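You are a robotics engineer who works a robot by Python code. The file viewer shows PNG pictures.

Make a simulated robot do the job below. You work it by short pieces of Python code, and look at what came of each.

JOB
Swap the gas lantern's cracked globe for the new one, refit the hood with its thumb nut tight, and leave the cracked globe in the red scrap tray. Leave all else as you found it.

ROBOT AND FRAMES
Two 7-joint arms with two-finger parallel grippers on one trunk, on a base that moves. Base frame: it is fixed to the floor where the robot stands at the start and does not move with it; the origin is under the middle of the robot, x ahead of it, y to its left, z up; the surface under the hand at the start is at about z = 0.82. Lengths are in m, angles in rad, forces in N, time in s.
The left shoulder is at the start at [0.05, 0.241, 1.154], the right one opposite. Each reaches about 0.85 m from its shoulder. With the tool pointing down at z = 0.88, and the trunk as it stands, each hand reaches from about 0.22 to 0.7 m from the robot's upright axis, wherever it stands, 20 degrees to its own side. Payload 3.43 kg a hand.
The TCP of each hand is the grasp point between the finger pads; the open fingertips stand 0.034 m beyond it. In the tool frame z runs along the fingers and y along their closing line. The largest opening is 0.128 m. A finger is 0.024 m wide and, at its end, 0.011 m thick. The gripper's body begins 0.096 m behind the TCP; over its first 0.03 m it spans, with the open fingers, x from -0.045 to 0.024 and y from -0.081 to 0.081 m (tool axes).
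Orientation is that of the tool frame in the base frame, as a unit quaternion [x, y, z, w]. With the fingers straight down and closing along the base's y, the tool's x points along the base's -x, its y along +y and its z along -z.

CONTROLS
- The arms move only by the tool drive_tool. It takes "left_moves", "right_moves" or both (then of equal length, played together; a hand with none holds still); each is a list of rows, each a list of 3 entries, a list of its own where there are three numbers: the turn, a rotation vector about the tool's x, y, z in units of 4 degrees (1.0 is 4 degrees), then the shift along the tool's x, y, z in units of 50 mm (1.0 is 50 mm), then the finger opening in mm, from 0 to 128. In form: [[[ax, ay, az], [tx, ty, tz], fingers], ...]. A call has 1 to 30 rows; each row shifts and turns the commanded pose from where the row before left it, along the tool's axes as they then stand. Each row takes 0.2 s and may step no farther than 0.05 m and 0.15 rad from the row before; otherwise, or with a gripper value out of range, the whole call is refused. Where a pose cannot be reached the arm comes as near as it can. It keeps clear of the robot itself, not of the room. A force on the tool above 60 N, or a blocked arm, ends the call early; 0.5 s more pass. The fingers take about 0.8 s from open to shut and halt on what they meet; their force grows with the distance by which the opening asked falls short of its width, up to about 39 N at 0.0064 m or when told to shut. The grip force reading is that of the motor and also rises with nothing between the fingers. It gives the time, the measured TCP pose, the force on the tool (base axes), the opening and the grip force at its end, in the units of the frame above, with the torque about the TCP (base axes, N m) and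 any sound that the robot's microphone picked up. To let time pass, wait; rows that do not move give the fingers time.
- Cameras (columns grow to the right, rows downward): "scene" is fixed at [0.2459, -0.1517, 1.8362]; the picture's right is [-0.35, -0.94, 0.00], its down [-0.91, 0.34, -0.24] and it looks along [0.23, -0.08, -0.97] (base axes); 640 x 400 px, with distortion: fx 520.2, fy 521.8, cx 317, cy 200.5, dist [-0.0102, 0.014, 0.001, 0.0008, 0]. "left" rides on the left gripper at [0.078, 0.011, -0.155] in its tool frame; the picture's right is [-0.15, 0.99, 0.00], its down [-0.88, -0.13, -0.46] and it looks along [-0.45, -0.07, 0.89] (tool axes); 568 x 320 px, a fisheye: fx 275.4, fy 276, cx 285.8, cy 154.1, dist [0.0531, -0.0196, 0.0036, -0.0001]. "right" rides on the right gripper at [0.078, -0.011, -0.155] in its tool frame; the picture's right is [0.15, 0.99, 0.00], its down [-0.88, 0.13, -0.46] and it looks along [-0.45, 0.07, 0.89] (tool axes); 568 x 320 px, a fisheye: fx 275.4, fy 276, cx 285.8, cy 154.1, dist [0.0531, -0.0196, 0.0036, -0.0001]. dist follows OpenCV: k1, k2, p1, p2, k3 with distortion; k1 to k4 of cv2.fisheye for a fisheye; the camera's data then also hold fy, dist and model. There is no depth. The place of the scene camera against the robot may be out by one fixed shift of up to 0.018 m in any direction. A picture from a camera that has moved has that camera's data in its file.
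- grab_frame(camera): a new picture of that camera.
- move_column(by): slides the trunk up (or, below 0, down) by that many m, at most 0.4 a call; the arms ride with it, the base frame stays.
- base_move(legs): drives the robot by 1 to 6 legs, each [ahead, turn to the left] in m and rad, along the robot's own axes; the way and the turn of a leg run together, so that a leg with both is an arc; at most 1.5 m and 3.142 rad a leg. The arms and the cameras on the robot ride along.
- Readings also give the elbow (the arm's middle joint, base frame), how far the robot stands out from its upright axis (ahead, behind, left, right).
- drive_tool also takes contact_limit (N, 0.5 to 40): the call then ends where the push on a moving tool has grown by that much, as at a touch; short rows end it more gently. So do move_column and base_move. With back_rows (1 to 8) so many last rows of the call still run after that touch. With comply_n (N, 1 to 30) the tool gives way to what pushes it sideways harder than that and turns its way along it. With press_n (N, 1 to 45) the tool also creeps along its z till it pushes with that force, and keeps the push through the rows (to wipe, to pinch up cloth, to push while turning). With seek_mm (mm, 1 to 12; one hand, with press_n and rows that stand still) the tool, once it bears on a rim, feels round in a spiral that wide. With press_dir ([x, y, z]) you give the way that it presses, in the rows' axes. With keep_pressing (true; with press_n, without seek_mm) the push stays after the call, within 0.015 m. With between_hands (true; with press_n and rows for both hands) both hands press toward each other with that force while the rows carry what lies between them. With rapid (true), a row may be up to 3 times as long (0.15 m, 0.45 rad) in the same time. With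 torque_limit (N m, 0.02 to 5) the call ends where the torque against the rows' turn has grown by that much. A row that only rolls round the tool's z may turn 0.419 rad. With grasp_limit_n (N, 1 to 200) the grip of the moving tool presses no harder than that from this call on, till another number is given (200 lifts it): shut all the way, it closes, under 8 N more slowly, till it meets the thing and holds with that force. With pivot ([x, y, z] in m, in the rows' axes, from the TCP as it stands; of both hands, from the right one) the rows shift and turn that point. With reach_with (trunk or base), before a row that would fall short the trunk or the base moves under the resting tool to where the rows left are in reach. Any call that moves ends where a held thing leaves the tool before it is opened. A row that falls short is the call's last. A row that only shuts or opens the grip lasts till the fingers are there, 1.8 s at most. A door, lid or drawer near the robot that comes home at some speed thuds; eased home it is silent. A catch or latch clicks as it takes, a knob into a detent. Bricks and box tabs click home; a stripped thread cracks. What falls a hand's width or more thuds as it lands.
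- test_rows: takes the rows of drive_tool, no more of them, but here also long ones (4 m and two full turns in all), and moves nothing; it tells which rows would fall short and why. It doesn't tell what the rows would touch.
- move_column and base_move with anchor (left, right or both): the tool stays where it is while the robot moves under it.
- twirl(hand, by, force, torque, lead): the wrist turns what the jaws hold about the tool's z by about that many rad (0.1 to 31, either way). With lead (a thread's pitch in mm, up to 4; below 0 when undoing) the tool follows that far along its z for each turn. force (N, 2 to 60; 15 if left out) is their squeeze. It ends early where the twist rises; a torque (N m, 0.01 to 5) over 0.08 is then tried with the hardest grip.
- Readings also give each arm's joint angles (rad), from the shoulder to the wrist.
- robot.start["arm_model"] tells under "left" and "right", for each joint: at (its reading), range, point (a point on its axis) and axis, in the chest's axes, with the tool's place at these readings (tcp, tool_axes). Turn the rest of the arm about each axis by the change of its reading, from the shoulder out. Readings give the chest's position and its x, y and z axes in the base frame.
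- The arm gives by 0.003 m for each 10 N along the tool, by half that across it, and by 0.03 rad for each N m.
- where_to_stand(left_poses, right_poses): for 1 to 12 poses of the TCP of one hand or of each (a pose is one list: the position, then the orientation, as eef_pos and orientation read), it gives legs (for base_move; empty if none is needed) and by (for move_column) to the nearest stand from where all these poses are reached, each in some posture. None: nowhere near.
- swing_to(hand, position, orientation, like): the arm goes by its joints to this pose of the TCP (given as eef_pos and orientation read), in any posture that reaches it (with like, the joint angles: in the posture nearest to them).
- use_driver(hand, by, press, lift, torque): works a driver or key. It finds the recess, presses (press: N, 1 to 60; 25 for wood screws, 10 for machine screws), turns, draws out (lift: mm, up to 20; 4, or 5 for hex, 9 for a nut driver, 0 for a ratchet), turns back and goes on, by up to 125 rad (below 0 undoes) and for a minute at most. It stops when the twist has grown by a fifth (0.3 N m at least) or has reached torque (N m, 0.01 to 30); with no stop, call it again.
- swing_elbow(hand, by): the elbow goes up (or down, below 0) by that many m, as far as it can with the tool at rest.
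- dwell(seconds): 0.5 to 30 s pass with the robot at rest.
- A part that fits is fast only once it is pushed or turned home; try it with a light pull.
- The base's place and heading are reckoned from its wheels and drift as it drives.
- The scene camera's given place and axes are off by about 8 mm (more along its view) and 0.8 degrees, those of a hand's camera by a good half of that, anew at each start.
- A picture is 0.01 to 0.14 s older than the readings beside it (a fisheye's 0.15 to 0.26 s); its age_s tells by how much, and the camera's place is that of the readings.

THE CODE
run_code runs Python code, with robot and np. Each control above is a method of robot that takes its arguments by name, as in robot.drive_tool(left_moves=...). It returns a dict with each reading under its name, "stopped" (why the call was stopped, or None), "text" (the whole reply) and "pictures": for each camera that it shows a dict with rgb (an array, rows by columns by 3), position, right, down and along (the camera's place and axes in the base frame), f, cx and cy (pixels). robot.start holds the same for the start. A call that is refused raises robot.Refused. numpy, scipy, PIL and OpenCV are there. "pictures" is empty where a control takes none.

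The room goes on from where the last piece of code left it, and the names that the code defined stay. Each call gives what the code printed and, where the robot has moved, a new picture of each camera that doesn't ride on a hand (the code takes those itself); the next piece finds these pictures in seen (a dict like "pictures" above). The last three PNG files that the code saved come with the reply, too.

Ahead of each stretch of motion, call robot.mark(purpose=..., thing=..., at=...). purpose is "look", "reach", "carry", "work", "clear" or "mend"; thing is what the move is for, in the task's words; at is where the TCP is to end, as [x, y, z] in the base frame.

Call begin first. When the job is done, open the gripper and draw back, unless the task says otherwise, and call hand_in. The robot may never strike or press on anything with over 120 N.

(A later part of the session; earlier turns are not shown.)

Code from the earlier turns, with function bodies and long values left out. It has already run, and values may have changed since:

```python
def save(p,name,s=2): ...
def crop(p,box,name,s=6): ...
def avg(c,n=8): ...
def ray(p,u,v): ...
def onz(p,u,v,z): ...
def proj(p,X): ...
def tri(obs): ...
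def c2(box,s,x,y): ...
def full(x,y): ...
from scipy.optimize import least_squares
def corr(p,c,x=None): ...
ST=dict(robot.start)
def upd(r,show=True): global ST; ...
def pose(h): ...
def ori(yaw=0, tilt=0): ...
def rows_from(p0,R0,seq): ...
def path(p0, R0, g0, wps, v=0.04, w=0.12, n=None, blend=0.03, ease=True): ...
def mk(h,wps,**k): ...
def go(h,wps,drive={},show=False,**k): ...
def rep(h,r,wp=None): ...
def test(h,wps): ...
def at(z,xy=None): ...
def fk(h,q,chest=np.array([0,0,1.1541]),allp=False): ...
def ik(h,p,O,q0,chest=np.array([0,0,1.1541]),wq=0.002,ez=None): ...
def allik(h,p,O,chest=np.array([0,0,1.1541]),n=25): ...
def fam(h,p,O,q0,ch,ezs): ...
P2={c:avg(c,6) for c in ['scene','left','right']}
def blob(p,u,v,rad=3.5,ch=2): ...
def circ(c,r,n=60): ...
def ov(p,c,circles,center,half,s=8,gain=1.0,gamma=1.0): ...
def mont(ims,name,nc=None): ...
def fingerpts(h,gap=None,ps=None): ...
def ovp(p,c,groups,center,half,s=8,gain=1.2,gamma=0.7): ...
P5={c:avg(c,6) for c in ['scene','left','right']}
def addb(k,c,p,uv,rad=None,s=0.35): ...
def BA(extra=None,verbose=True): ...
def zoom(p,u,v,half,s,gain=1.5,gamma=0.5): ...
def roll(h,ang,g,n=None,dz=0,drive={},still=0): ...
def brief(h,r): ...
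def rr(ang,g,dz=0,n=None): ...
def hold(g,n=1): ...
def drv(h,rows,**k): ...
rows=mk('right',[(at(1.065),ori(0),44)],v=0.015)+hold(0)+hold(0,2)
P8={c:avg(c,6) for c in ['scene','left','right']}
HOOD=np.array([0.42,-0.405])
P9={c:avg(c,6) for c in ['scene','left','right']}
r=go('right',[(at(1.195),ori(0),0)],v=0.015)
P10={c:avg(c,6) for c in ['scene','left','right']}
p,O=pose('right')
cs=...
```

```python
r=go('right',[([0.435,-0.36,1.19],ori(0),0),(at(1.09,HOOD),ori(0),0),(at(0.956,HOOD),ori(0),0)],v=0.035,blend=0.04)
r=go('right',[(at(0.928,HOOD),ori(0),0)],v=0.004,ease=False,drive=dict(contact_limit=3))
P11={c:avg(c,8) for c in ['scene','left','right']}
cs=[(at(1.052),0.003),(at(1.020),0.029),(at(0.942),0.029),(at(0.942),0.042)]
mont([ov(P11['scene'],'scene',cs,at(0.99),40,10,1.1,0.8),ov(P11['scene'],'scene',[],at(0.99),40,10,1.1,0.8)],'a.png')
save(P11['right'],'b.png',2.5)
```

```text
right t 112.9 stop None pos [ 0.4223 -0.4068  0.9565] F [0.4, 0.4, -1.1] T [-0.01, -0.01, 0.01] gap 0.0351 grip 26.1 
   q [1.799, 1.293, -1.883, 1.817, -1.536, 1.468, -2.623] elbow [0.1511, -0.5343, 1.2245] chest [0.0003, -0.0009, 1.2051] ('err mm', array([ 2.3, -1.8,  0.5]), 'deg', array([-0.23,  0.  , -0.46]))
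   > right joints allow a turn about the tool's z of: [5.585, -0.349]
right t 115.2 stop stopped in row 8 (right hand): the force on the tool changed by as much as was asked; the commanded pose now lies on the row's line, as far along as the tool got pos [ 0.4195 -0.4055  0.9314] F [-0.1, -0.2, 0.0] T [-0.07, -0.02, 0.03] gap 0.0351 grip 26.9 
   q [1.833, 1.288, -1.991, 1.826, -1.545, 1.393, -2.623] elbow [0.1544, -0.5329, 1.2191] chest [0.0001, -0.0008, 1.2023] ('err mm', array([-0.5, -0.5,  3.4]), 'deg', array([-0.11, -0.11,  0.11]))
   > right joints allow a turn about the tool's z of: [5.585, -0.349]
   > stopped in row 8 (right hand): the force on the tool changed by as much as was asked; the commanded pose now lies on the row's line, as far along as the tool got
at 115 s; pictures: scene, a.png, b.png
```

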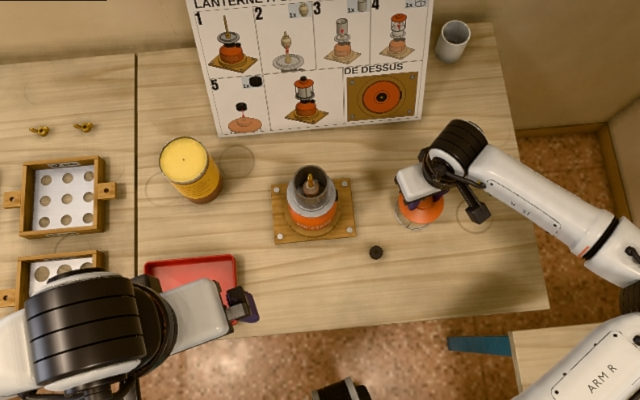

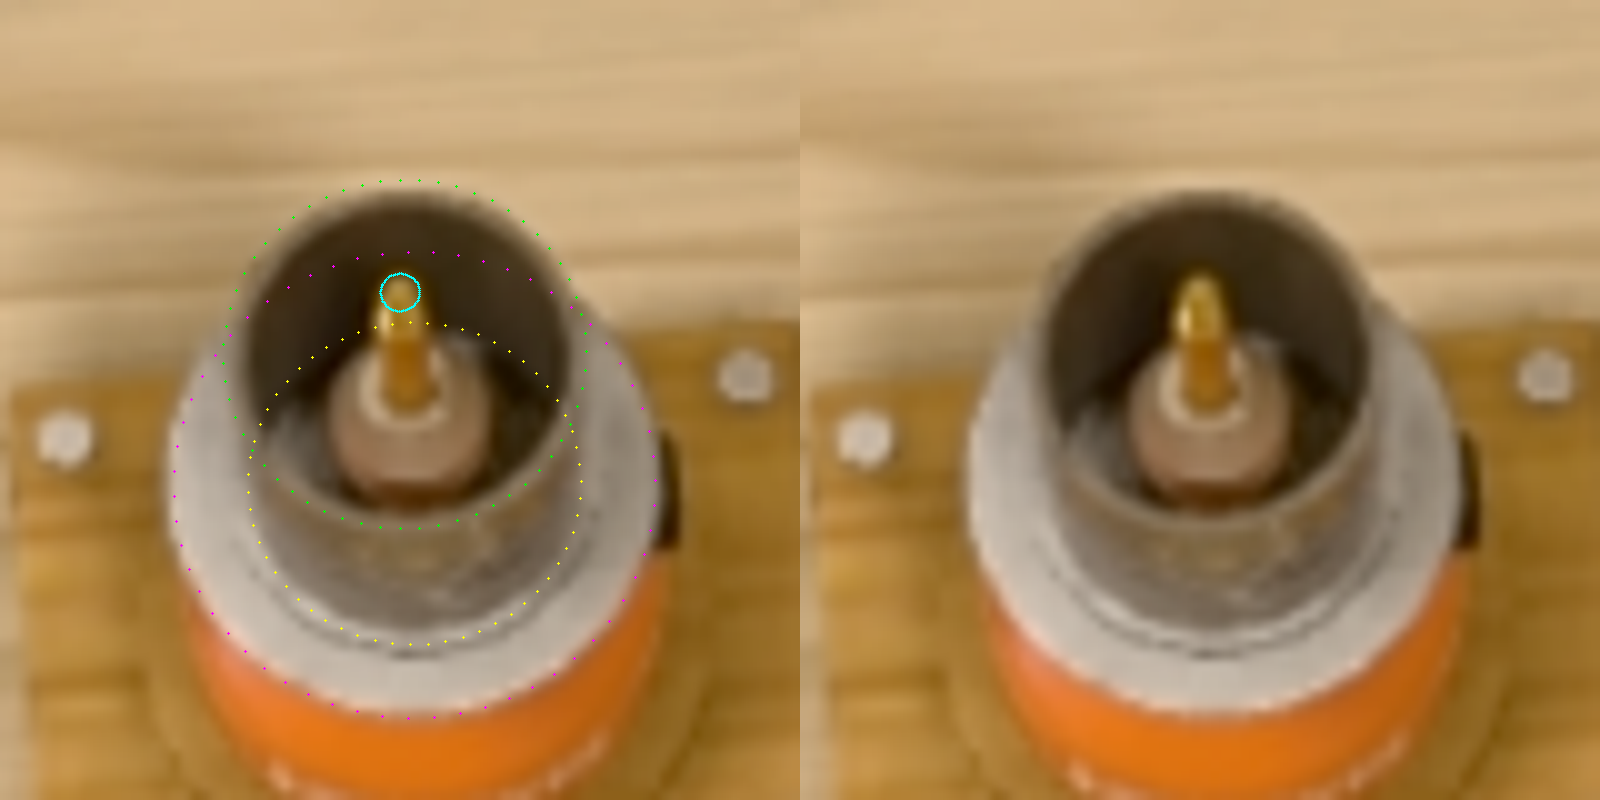

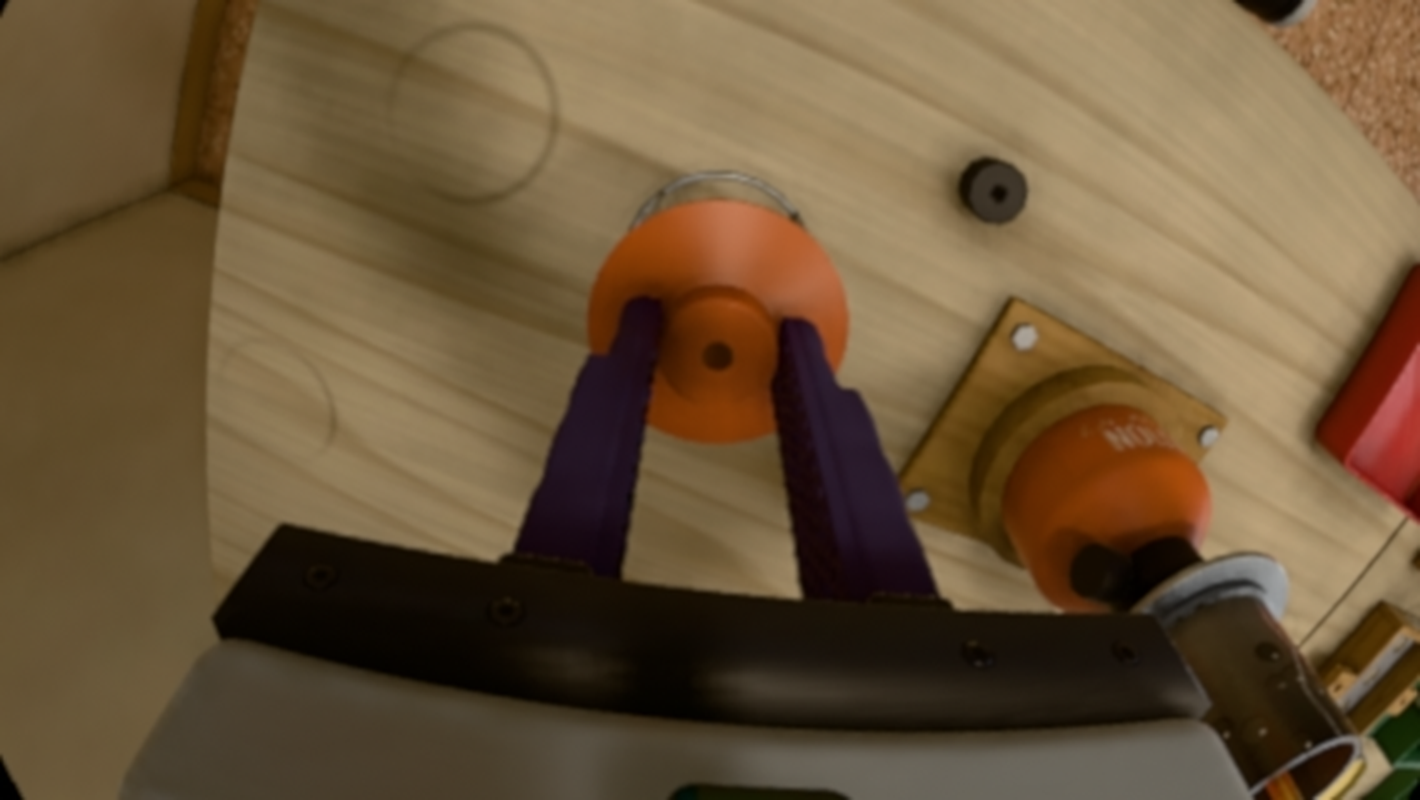

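```python
pHood,OHood=pose('right')
cs=[(at(1.052),0.003),(at(1.018),0.028),(at(0.950),0.028),(at(0.950),0.033),(at(0.946),0.042),(at(0.985),0.0135)]
mont([ov(P11['right'],'right',cs,at(0.975),55,8,1.3,0.6),ov(P11['right'],'right',[],at(0.975),55,8,1.3,0.6)],'a.png')
mont([ov(P11['left'],'left',cs,at(0.99),36,11,1.2,0.7),ov(P11['left'],'left',[],at(0.99),36,11,1.2,0.7)],'b.png')
mont([ov(P11['scene'],'scene',cs,at(0.99),36,11,1.2,0.7)],'c.png')
```

```text
at 115 s; pictures: a.png, b.png, c.png
```

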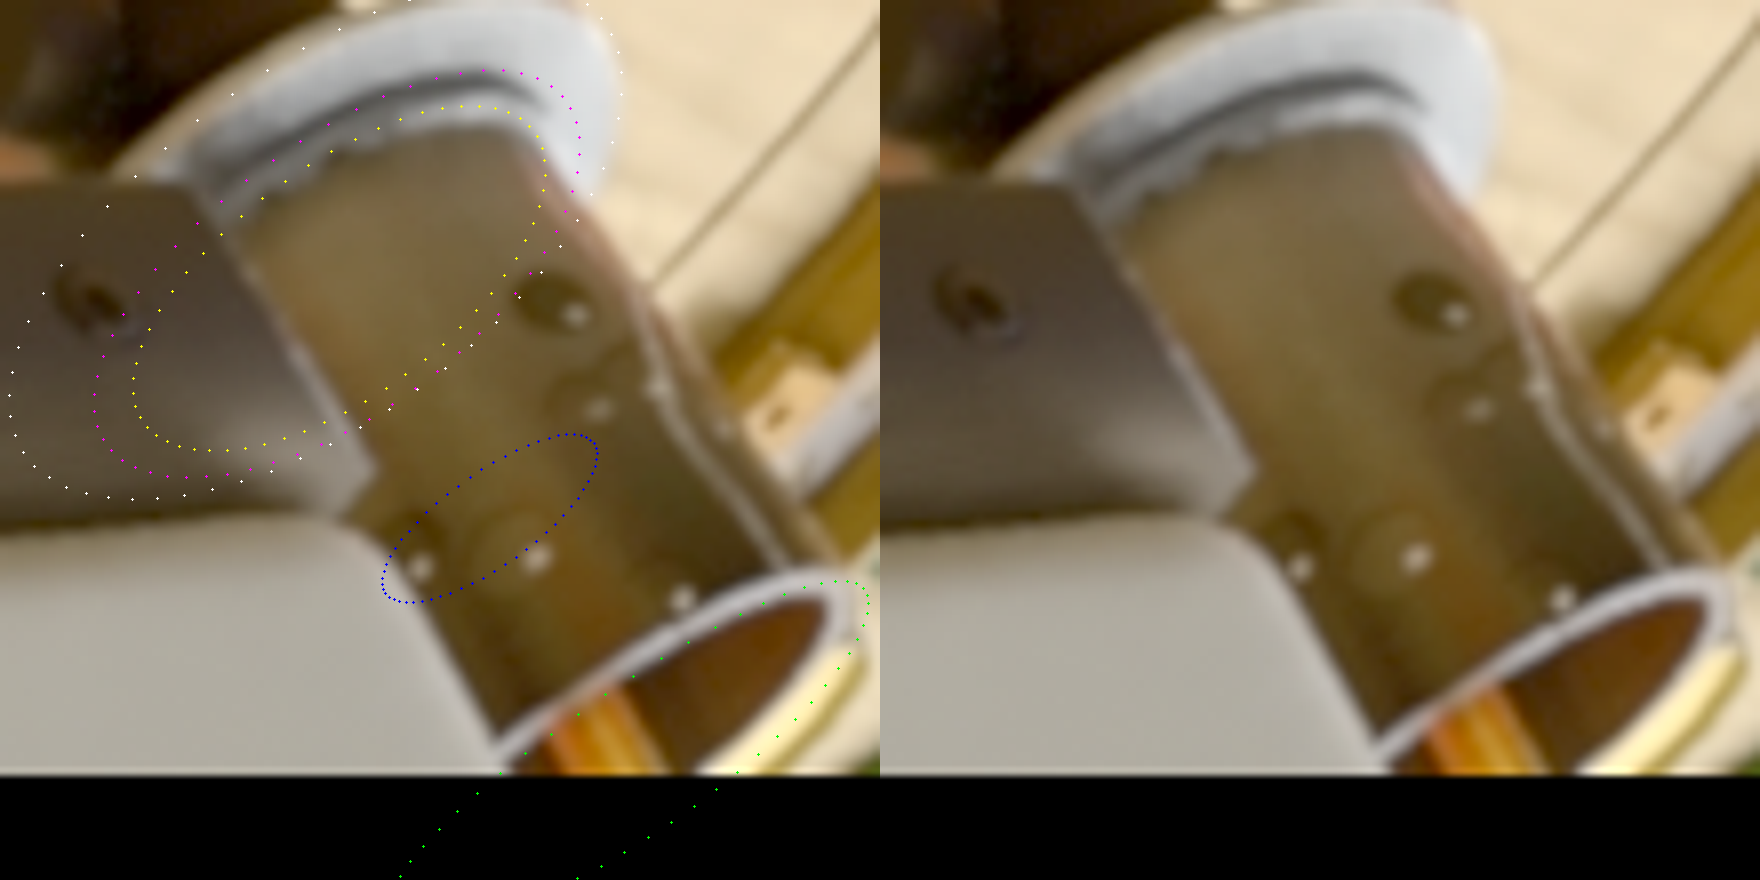

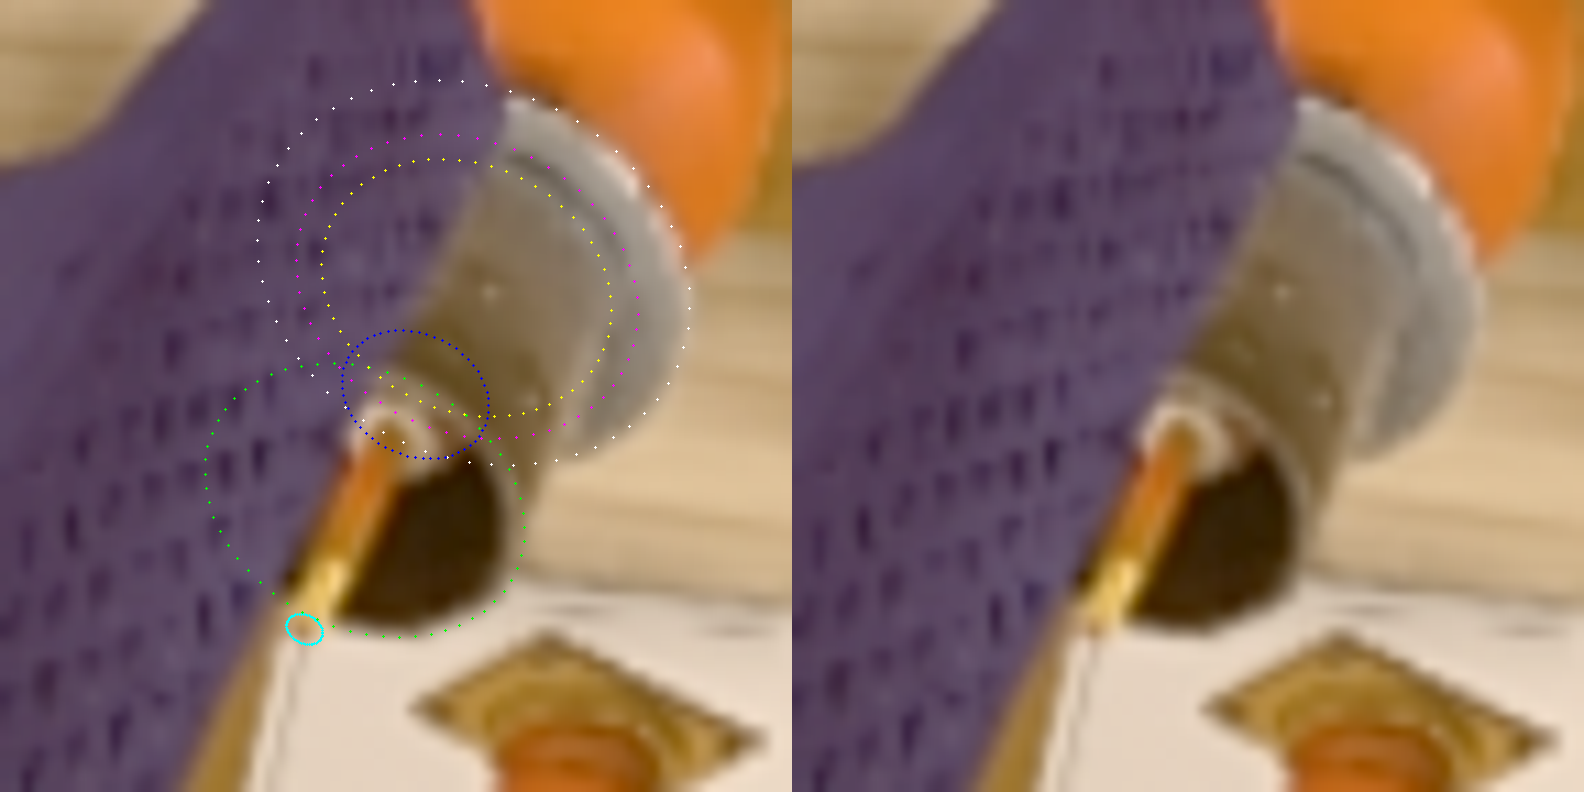

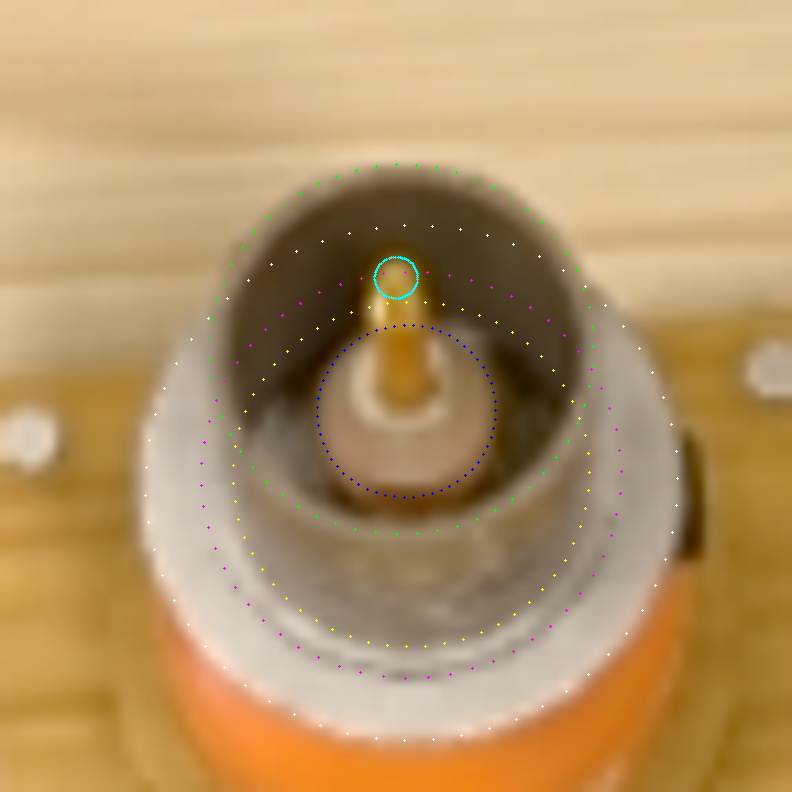

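```python
Lc=corr(P11['left'],'left')
for nm,uv in dict(a=(724,184),b=(912,205),c=(884,339),d=(709,322)).items(): print(nm,onz(Lc,*full(*uv),0.853))
TR=np.mean([onz(Lc,*full(*uv),0.853) for uv in [(724,184),(912,205),(884,339),(709,322)]],0)[:2]; print(TR)
print(pose('left'),ST['left_joint angles'])
for tilt in [35,40,45]:
    O=ori(-45,tilt); d=O.apply([0,0,1])
    test('left',[(at(0.998)-0.09*d,O,85),(at(0.998),O,85),(at(1.125),O,85),(at(1.1,[0.43,-0.02]),ori(-30,tilt),85),(at(0.87,TR),ori(-20,tilt),85),(at(0.97,TR-[0.06,-0.03]),ori(-20,tilt),85)])
ch=np.array(ST['chest position']); q=np.array(ST['left_joint angles'])
for p,O in [(at(0.998)-0.09*ori(-45,40).apply([0,0,1]),ori(-45,40)),(at(0.998),ori(-45,40)),(at(1.125),ori(-45,40)),(at(0.87,TR),ori(-20,40))]:
    q,e,a,el=ik('left',p,O,q,ch); print(q,e,a,el)
```

```text
a [ 0.3307 -0.0106  0.853 ]
b [0.3692 0.144  0.853 ]
c [0.489 0.112 0.853]
d [ 0.4491 -0.0419  0.853 ]
[0.4095 0.0509]
(array([ 0.3043, -0.0161,  1.2605]), Rotation.from_matrix(array([[-1.   , -0.002,  0.   ],
                            [-0.002,  1.   , -0.004],
                            [ 0.   , -0.004, -1.   ]]))) [2.157, 0.126, -1.236, 1.536, -0.958, 1.936, -1.511]
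left hand would fall short: row 6 (row 6: joint 4 at its end (1 is at the shoulder); short by 0.025 m and 0.0 rad; the last pose is in reach with the trunk moved by -0.15 m; with reach_with the robot looks for a place from which the rows are in reach)
left hand would fall short: row 6 (row 6: joint 4 at its end (1 is at the shoulder); short by 0.04 m and 0.0 rad; the last pose is in reach with the trunk moved by -0.2 m; with reach_with the robot looks for a place from which the rows are in reach)
left hand would fall short: row 6 (row 6: joint 4 at its end (1 is at the shoulder); short by 0.05 m and 0.0 rad; the last pose is in reach with the trunk moved by -0.25 m; with reach_with the robot looks for a place from which the rows are in reach)
[ 1.8112  0.0356 -1.6474  1.7402 -1.9538  1.0714 -2.0531] 1.8956255680057798e-06 7.4035286933802646e-06 [0.352  0.2314 1.2748]
[ 1.6699 -0.1095 -1.7486  1.4673 -2.039   0.9423 -2.1277] 9.791316787152427e-07 7.114092744027937e-07 [0.3549 0.1869 1.2291]
[ 1.851  -0.0997 -1.5436  1.411  -1.797   1.1108 -2.2969] 7.668405168835107e-07 3.1274585353771725e-06 [0.3445 0.1896 1.2876]
[ 1.285   0.5731 -1.8938  2.2536 -2.7832  1.3226 -1.5531] 3.5908249510671443e-06 1.2286310959019028e-05 [0.3081 0.3925 1.1199]
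at 115 s; pictures: scene
```

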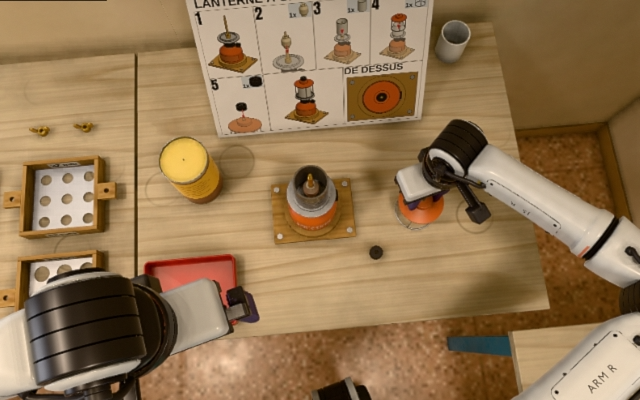

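```python
robot.mark(purpose='clear',thing='hood',at=list(pHood))
r=drv('right',hold(52))
OL=ori(-45,35); dL=OL.apply([0,0,1])
robot.mark(purpose='reach',thing='cracked globe',at=list(at(0.998)))
rows=mk('left',[(at(0.998)-0.17*dL,ori(-40,31),90),(at(0.998)-0.075*dL,OL,82)],v=0.035,w=0.11)+hold(82)
r=drv('left',rows); print(at(0.998)-0.075*dL, r['left_joint angles'])
P12={c:avg(c,6) for c in ['scene','left','right']}
cs=[(at(1.052),0.003),(at(1.017),0.0275),(at(0.954),0.0275),(at(0.954),0.031),(at(0.948),0.042)]
G=[circ(*c) for c in cs]+[fingerpts('left')]
mont([ovp(P12['left'],'left',G,at(1.0),90,5),ovp(P12['right'],'right',G,at(0.985),60,7)],'a.png')
```

```text
t 115.9 None [ 0.4196 -0.4055  0.9314] yaw -3.14 F [0.23, 0.09, -0.02] T [0.0, 0.0, -0.02] gap 0.0521 grip 0.1 j7 -2.623 []
t 119.2 None [ 0.4552 -0.183   1.0607] yaw 2.347 F [0.1, 0.0, 0.6] T [-0.01, 0.0, 0.01] gap 0.082 grip 0.2 j7 -2.175 []
[ 0.4555 -0.1854  1.0594] [1.841, -0.033, -1.667, 1.599, -1.803, 1.072, -2.175]
at 119 s; pictures: scene, a.png
```

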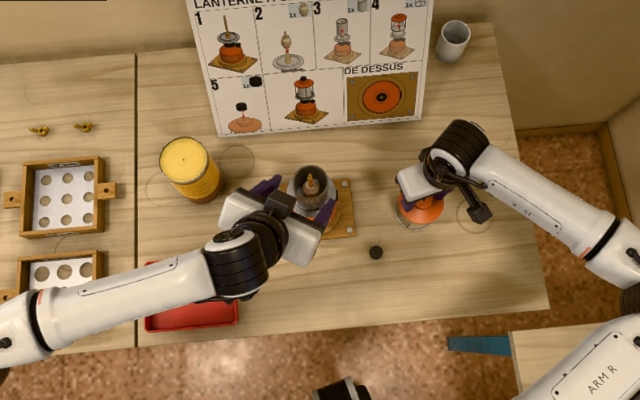

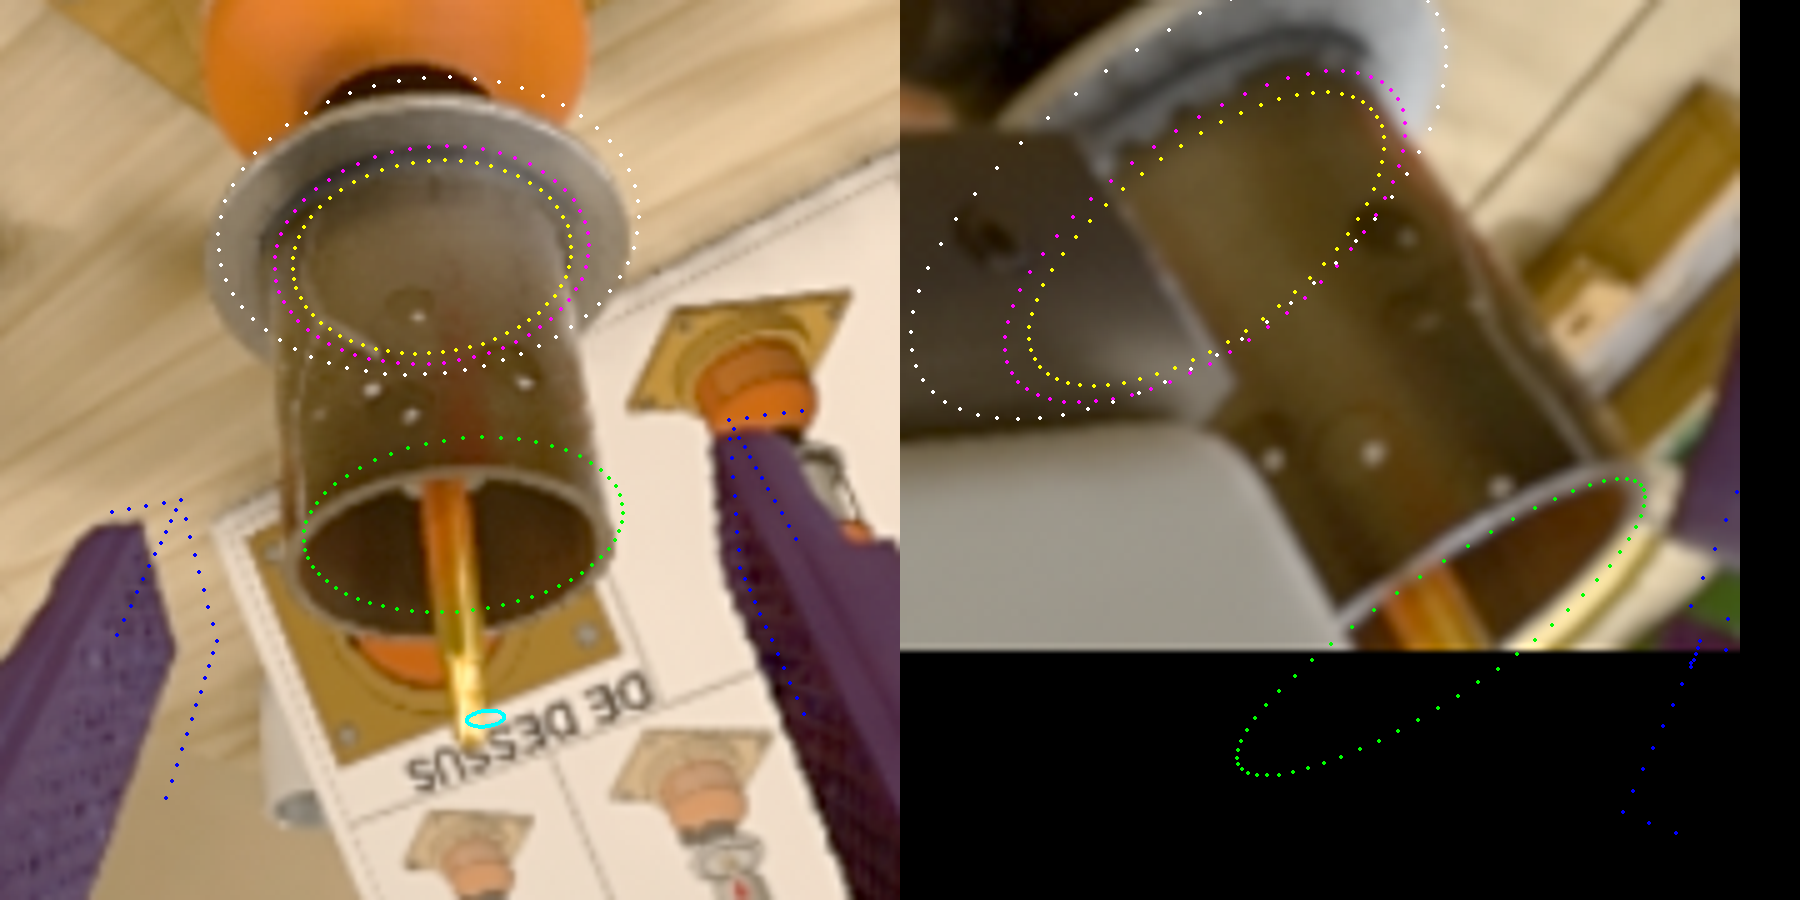

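```python
rows=mk('left',[(at(0.998),OL,70)],v=0.018)+hold(70)
r=drv('left',rows)
P13={c:avg(c,4) for c in ['left','right']}
G=[circ(*c) for c in cs]+[fingerpts('left')]
mont([ovp(P13['left'],'left',G,at(0.995),90,5),ovp(P13['right'],'right',G,at(0.985),60,7)],'a.png')
```

```text
t 120.9 None [ 0.4866 -0.215   0.9969] yaw 2.363 F [-0.1, 0.6, -0.5] T [-0.03, 0.03, 0.03] gap 0.0699 grip 0.1 j7 -2.241 []
at 121 s; pictures: scene, a.png
```

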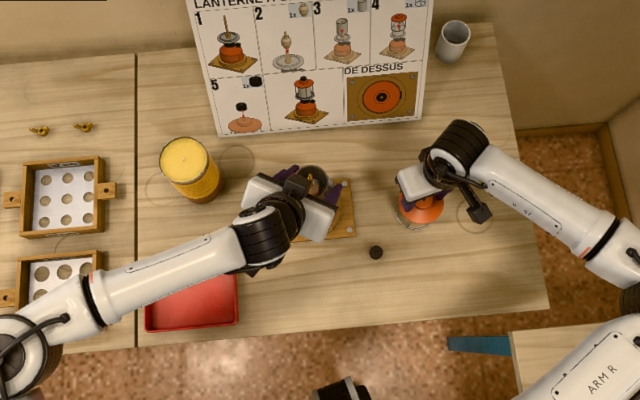

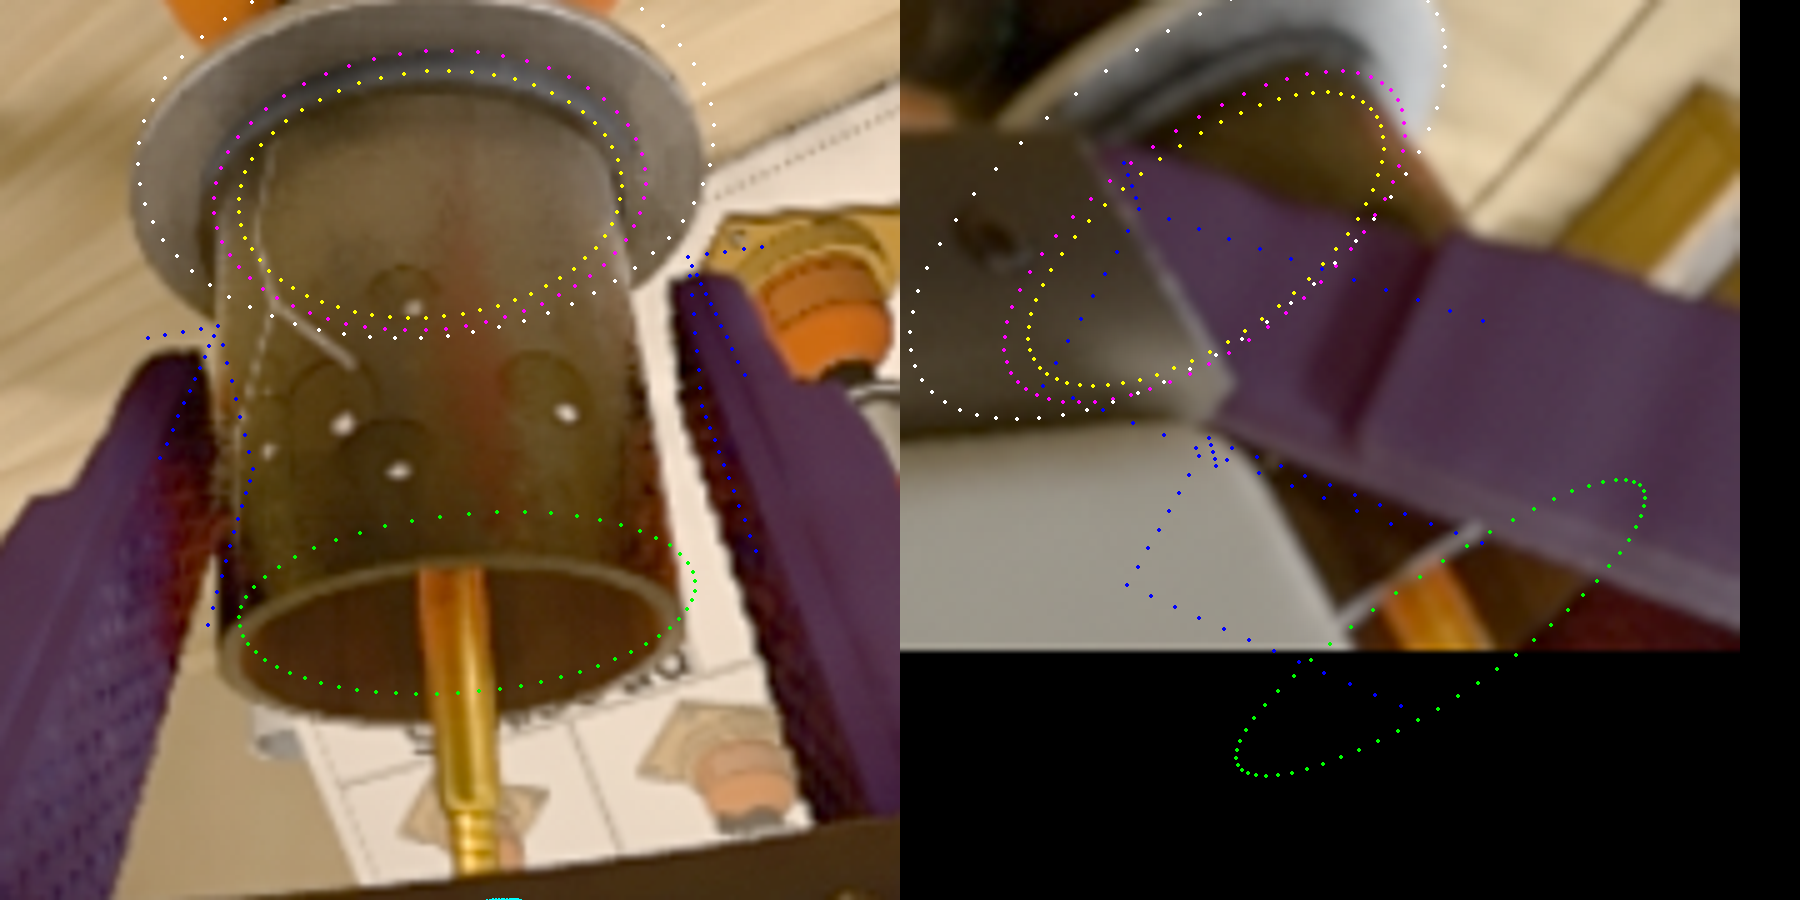

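```python
r=drv('left',hold(0)+hold(0,3),grasp_limit_n=8)
if r['left_grasp_force']>5 and r['left_finger_gap']>0.045:
    robot.mark(purpose='carry',thing='cracked globe',at=list(at(0.87,TR)))
    pg0,Og0=pose('left')
    r=go('left',[(at(1.02),OL,0)],v=0.005,ease=False,drive=dict(contact_limit=5))
P14={c:avg(c,4) for c in ['left','right']}
G=[circ(*c) for c in cs]+[fingerpts('left')]
mont([ovp(P14['left'],'left',[],at(1.0),110,4),ovp(P14['right'],'right',[],at(0.985),60,7)],'a.png')
```

```text
t 123.1 None [ 0.4867 -0.2149  0.997 ] yaw 2.366 F [0.14, 0.12, -0.09] T [0.0, -0.05, 0.02] gap 0.0562 grip 8.8 j7 -2.241 []
left t 124.6 stop None pos [ 0.4845 -0.2158  1.0192] F [-1.1, -0.5, -0.7] T [0.02, -0.01, 0.02] gap 0.0562 grip 8.7 
   q [1.745, -0.155, -1.723, 1.375, -1.831, 1.0, -2.258] elbow [0.3476, 0.1722, 1.2508] chest [-0.0003, -0.0001, 1.2005] ('err mm', array([-1.4,  0. , -0.8]), 'deg', array([ 0.16, -0.21,  0.07]))
   > left joints allow a turn about the tool's z of: [0.698, -5.061]
at 125 s; pictures: scene, a.png
```

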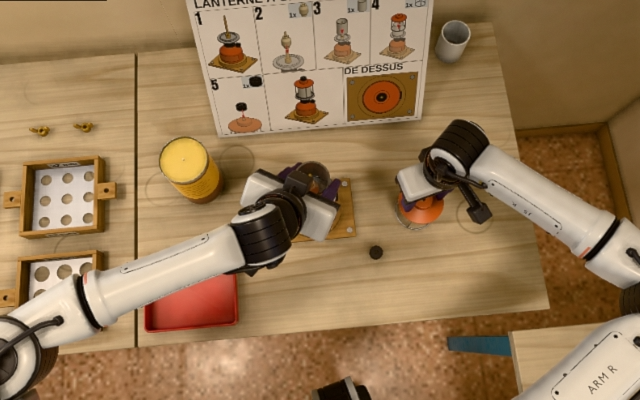

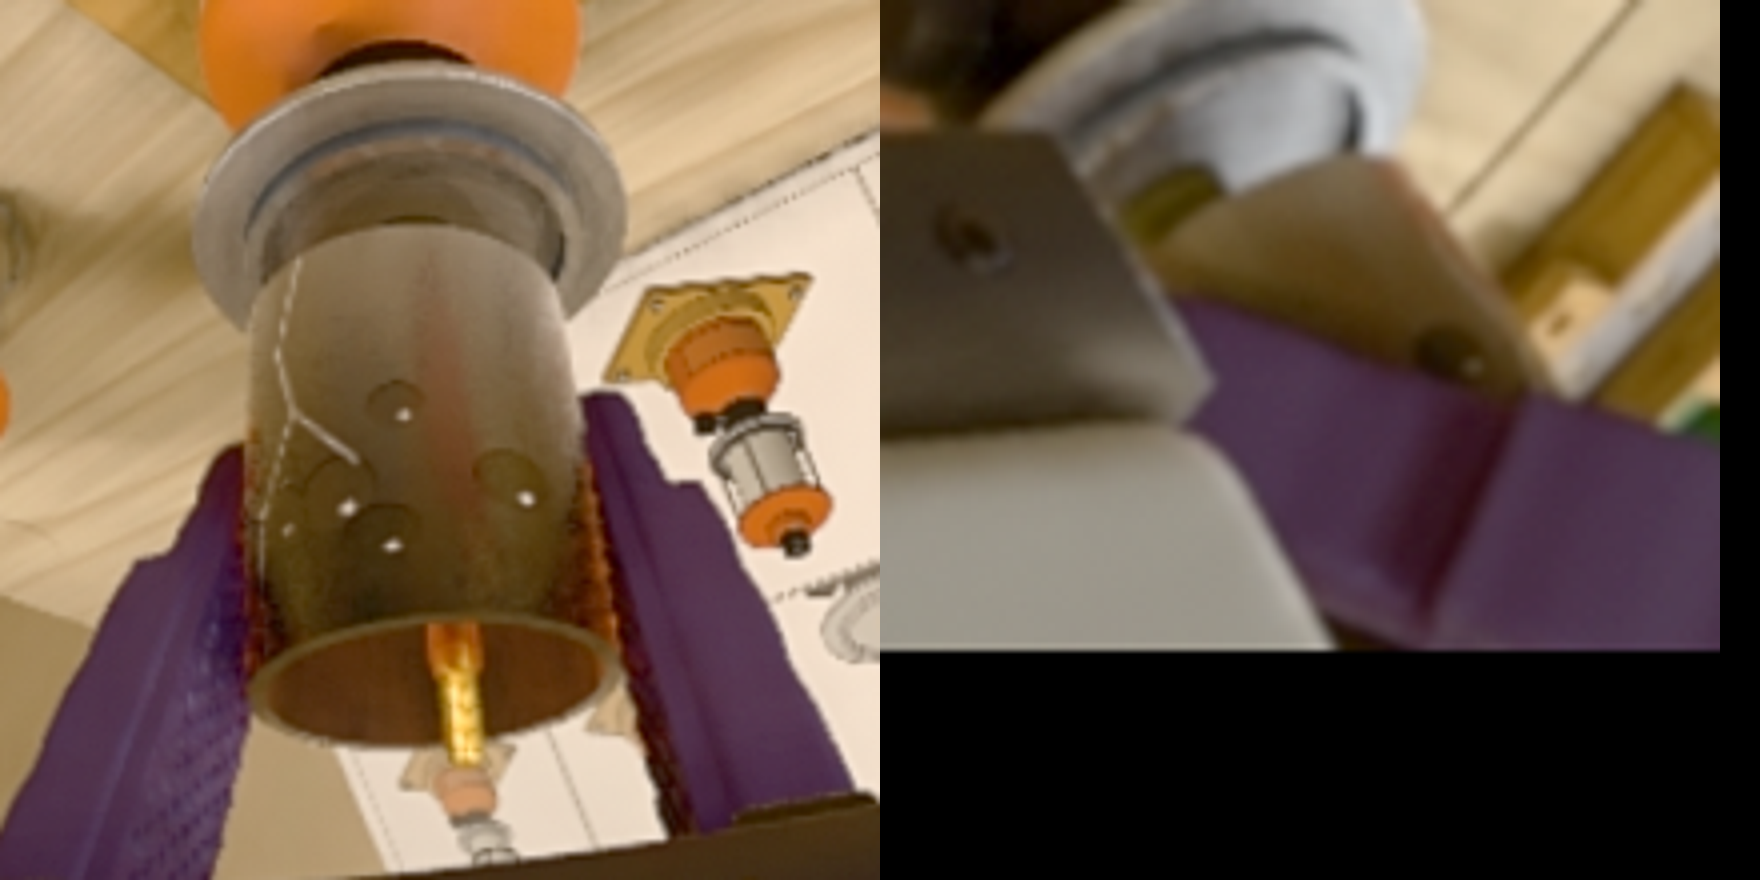

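```python
r=go('left',[(at(1.125),OL,0)],v=0.014)
P15={c:avg(c,6) for c in ['left','right']}
mont([ovp(P15['left'],'left',[],at(1.04),110,4),ovp(P15['right'],'right',[],at(0.975),60,7)],'a.png')
```

```text
left t 126.7 stop None pos [ 0.4862 -0.2192  1.1254] F [0.1, 0.1, -0.5] T [-0.06, 0.0, 0.01] gap 0.0562 grip 8.6 
   q [1.897, -0.159, -1.562, 1.286, -1.649, 1.15, -2.398] elbow [0.3367, 0.1702, 1.2989] chest [-0.0003, -0.0003, 1.2005] ('err mm', array([ 0.3, -3.4,  0.4]), 'deg', array([ 0.15, -0.13, -0.22]))
   > left joints allow a turn about the tool's z of: [0.524, -5.411]
at 127 s; pictures: scene, a.png
```

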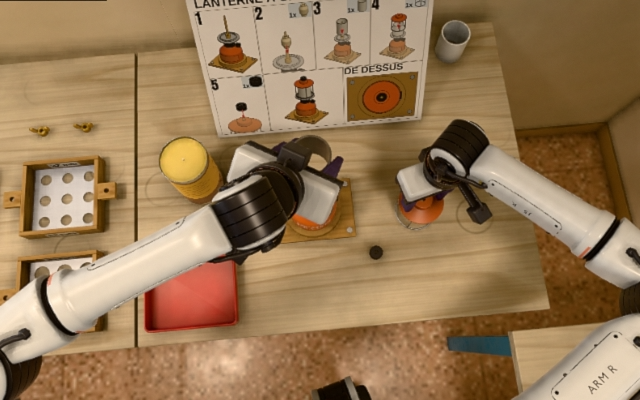

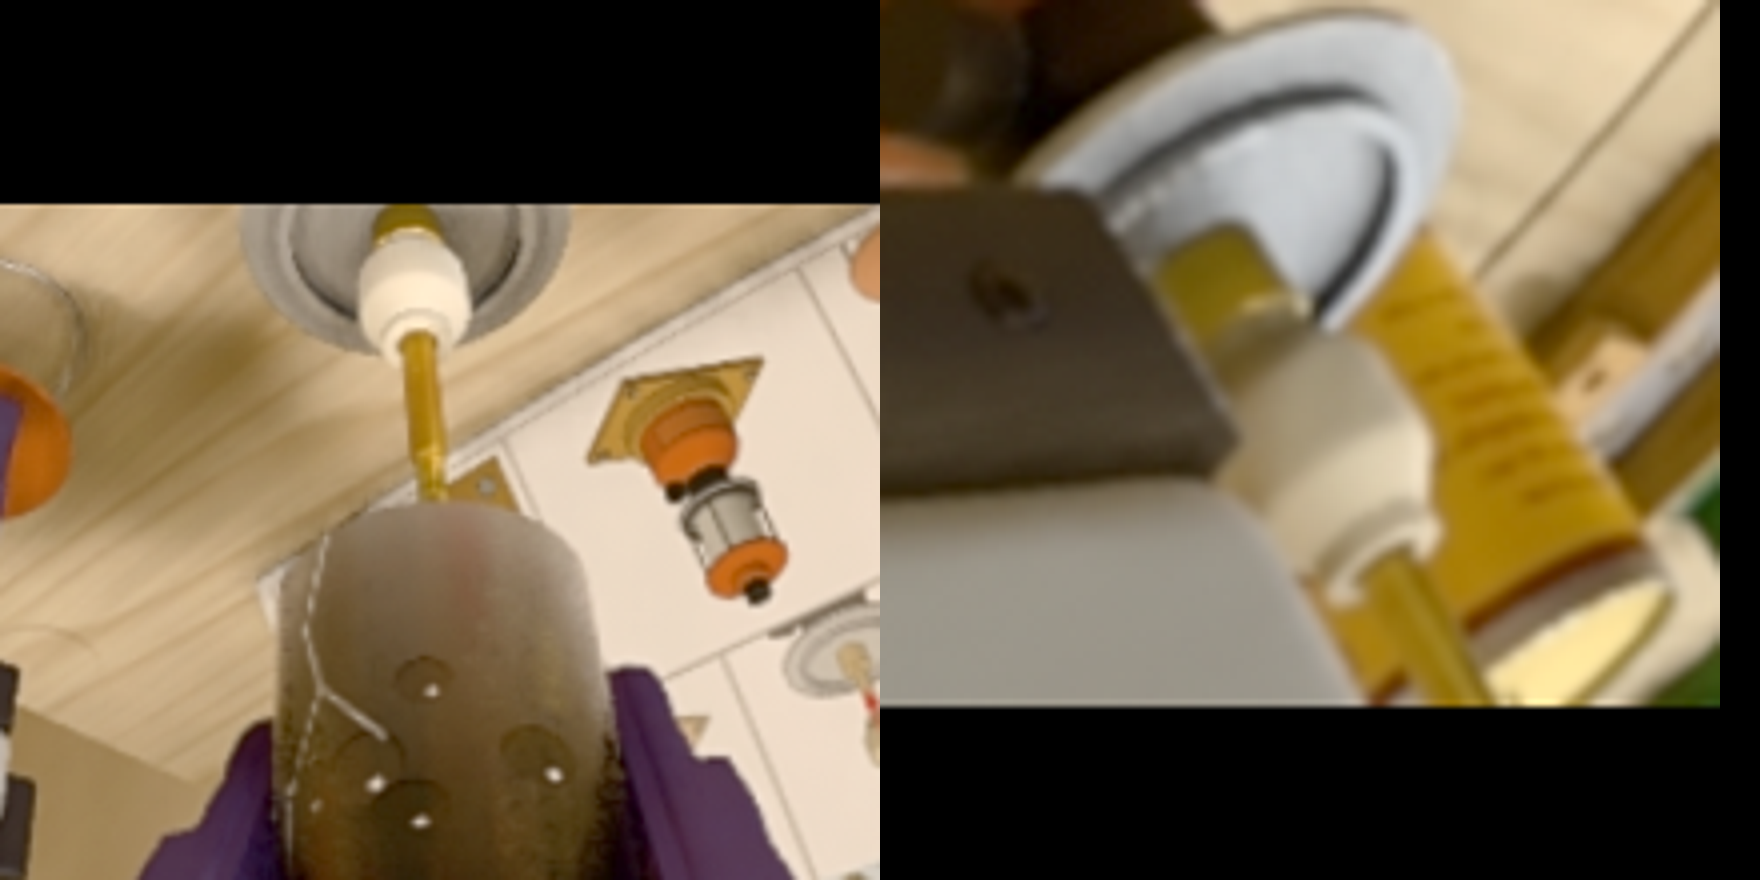

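```python
OT=ori(-28,35)
r=go('left',[([0.45,-0.10,1.125],ori(-38,35),0),(at(1.02,TR),OT,0),(at(0.886,TR),OT,0)],v=0.035,blend=0.04)
r=go('left',[(at(0.858,TR),OT,0)],v=0.003,ease=False,drive=dict(contact_limit=2.5))
P16={c:avg(c,6) for c in ['scene','left','right']}
save(P16['left'],'a.png',2.5)
```

```text
left t 130.0 stop None pos [0.4095 0.051  0.8847] F [-0.4, 1.0, 0.0] T [-0.05, 0.0, 0.01] gap 0.0562 grip 8.9 
   q [1.522, 0.586, -2.004, 2.255, -2.552, 1.115, -1.642] elbow [0.3179, 0.397, 1.1816] chest [-0.0004, -0.0002, 1.2004] ('err mm', array([-0. ,  0.1, -1.3]), 'deg', array([-0.35,  0.16, -0.05]))
   > left joints allow a turn about the tool's z of: [2.094, -5.585]
left t 131.8 stop stopped in row 7 (left hand): the force on the tool changed by as much as was asked; the commanded pose now lies on the row's line, as far along as the tool got pos [0.4083 0.0512 0.8697] F [0.9, -0.3, 0.4] T [-0.04, 0.01, -0.02] gap 0.0562 grip 8.7 
   q [1.487, 0.572, -2.019, 2.232, -2.595, 1.117, -1.632] elbow [0.3204, 0.3953, 1.171] chest [-0.0004, -0.0002, 1.2003] ('err mm', array([-1.2,  0.3, 11.7]), 'deg', array([ 0.16, -0.04,  0.15]))
   > left joints allow a turn about the tool's z of: [2.094, -5.585]
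   > stopped in row 7 (left hand): the force on the tool changed by as much as was asked; the commanded pose now lies on the row's line, as far along as the tool got
at 132 s; pictures: scene, a.png
```

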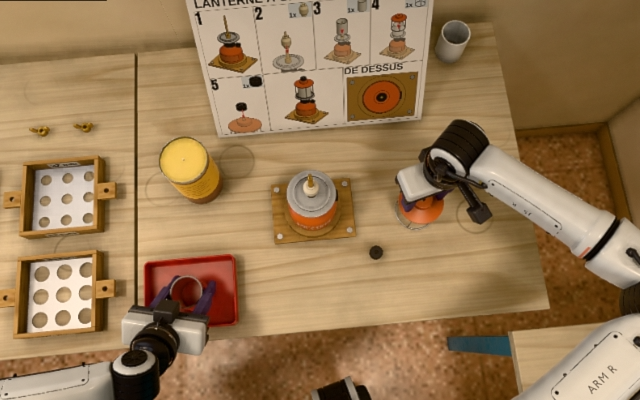

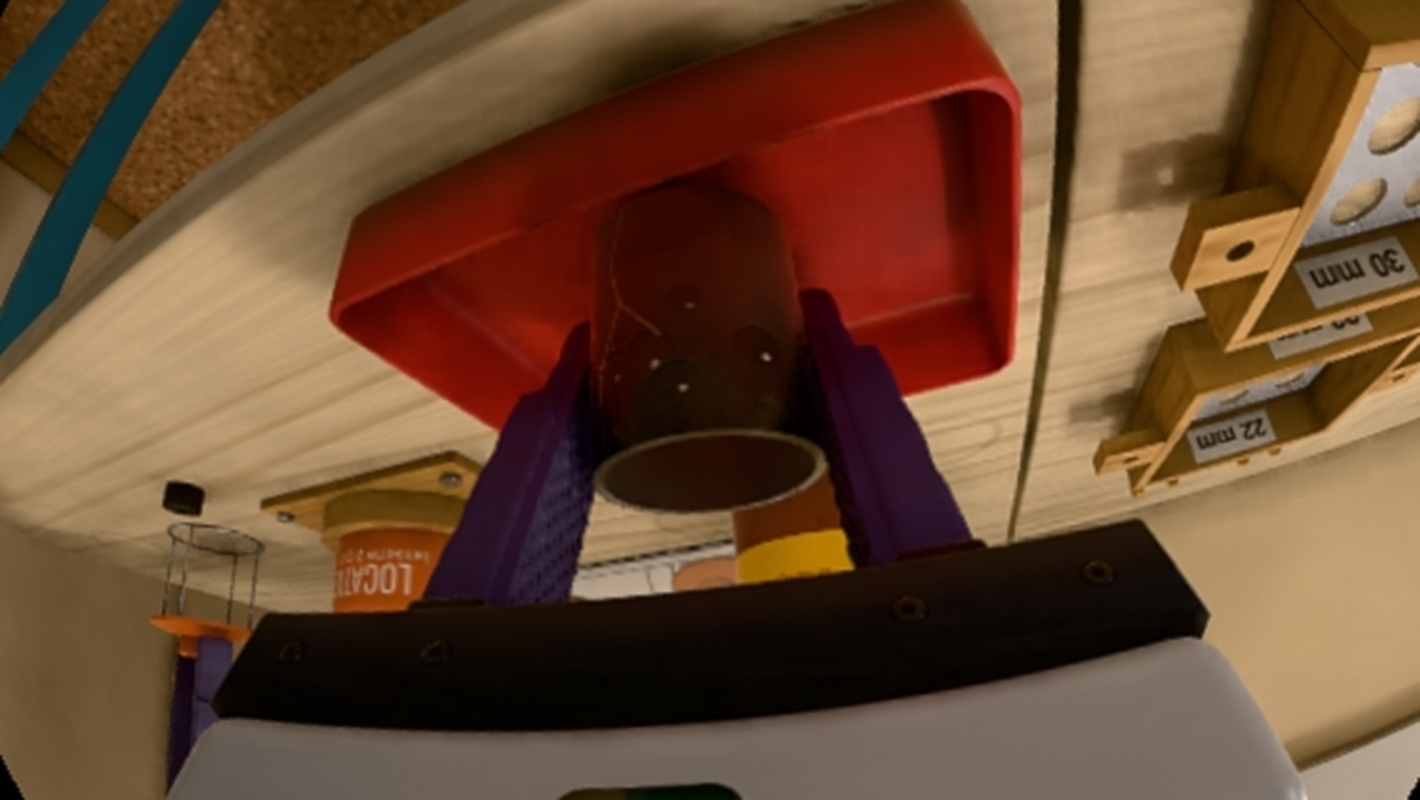

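```python
pl,Ol=pose('left')
LREST=(np.array([0.42,0.025,1.06]),ori(-65,45),110)
test('left',[(pl+[-0.008,0.004,0.07],OT,76),LREST])
# new globe: fit from scene + right views
def fitcirc(obs,x0):
    def f(x):
        r=[]
        for p,c,uvs in obs:
            q=corr(p,c); C=proj(q,circ(x[:3],x[3],400))
            for uv in uvs: r.append(np.min(np.hypot(*(C-uv).T)))
        return np.array(r)
    s=least_squares(f,x0,x_scale=0.001,diff_step=1e-3); return s.x,np.sqrt(np.mean(s.fun**2))
NG=np.array([0.71,-0.60]); 
csn=[(at(0.888,NG),0.028),(at(0.818,NG),0.028)]
mont([ov(P16['scene'],'scene',csn,at(0.86,NG),32,10,1.1,0.8),ov(P2['right'],'right',csn,at(0.86,NG),32,10,1.3,0.8),ov(P5['right'],'right',csn,at(0.86,NG),32,10,1.3,0.8)],'a.png')
Sc=corr(P16['scene'],'scene')
print('sheet bottom right',onz(Sc,*full(1054,298),0.818), 'left',onz(Sc,*full(548,343),0.818))
print(tri([(corr(P5['right'],'right'),*full(308,296)),(Sc,*full(1054,298)),(corr(P2['right'],'right'),*full(356,268))]))
print(tri([(corr(P5['right'],'right'),*full(97,703)),(corr(P2['right'],'right'),*full(165,625))]))
for u,v in [(1085,0)]:
    for z in [0.95,1.0,1.05,1.1]: print(onz(Sc,*full(u,v),z))
```

```text
every row is in reach
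sheet bottom right [ 0.5905 -0.4932  0.818 ] left [ 0.6977 -0.0885  0.818 ]
(array([ 0.5953, -0.4956,  0.8083]), [array([-0.1, -1.4]), array([-0.7, -0.5]), array([-0.4,  0.5])])
(array([ 0.7318, -0.5221,  1.0814]), [array([-0.3, -0.2]), array([0.3, 0.2])])
[ 0.7639 -0.566   0.95  ]
[ 0.7345 -0.542   1.    ]
[ 0.7051 -0.5181  1.05  ]
[ 0.6756 -0.4941  1.1   ]
at 132 s; pictures: scene, a.png
```

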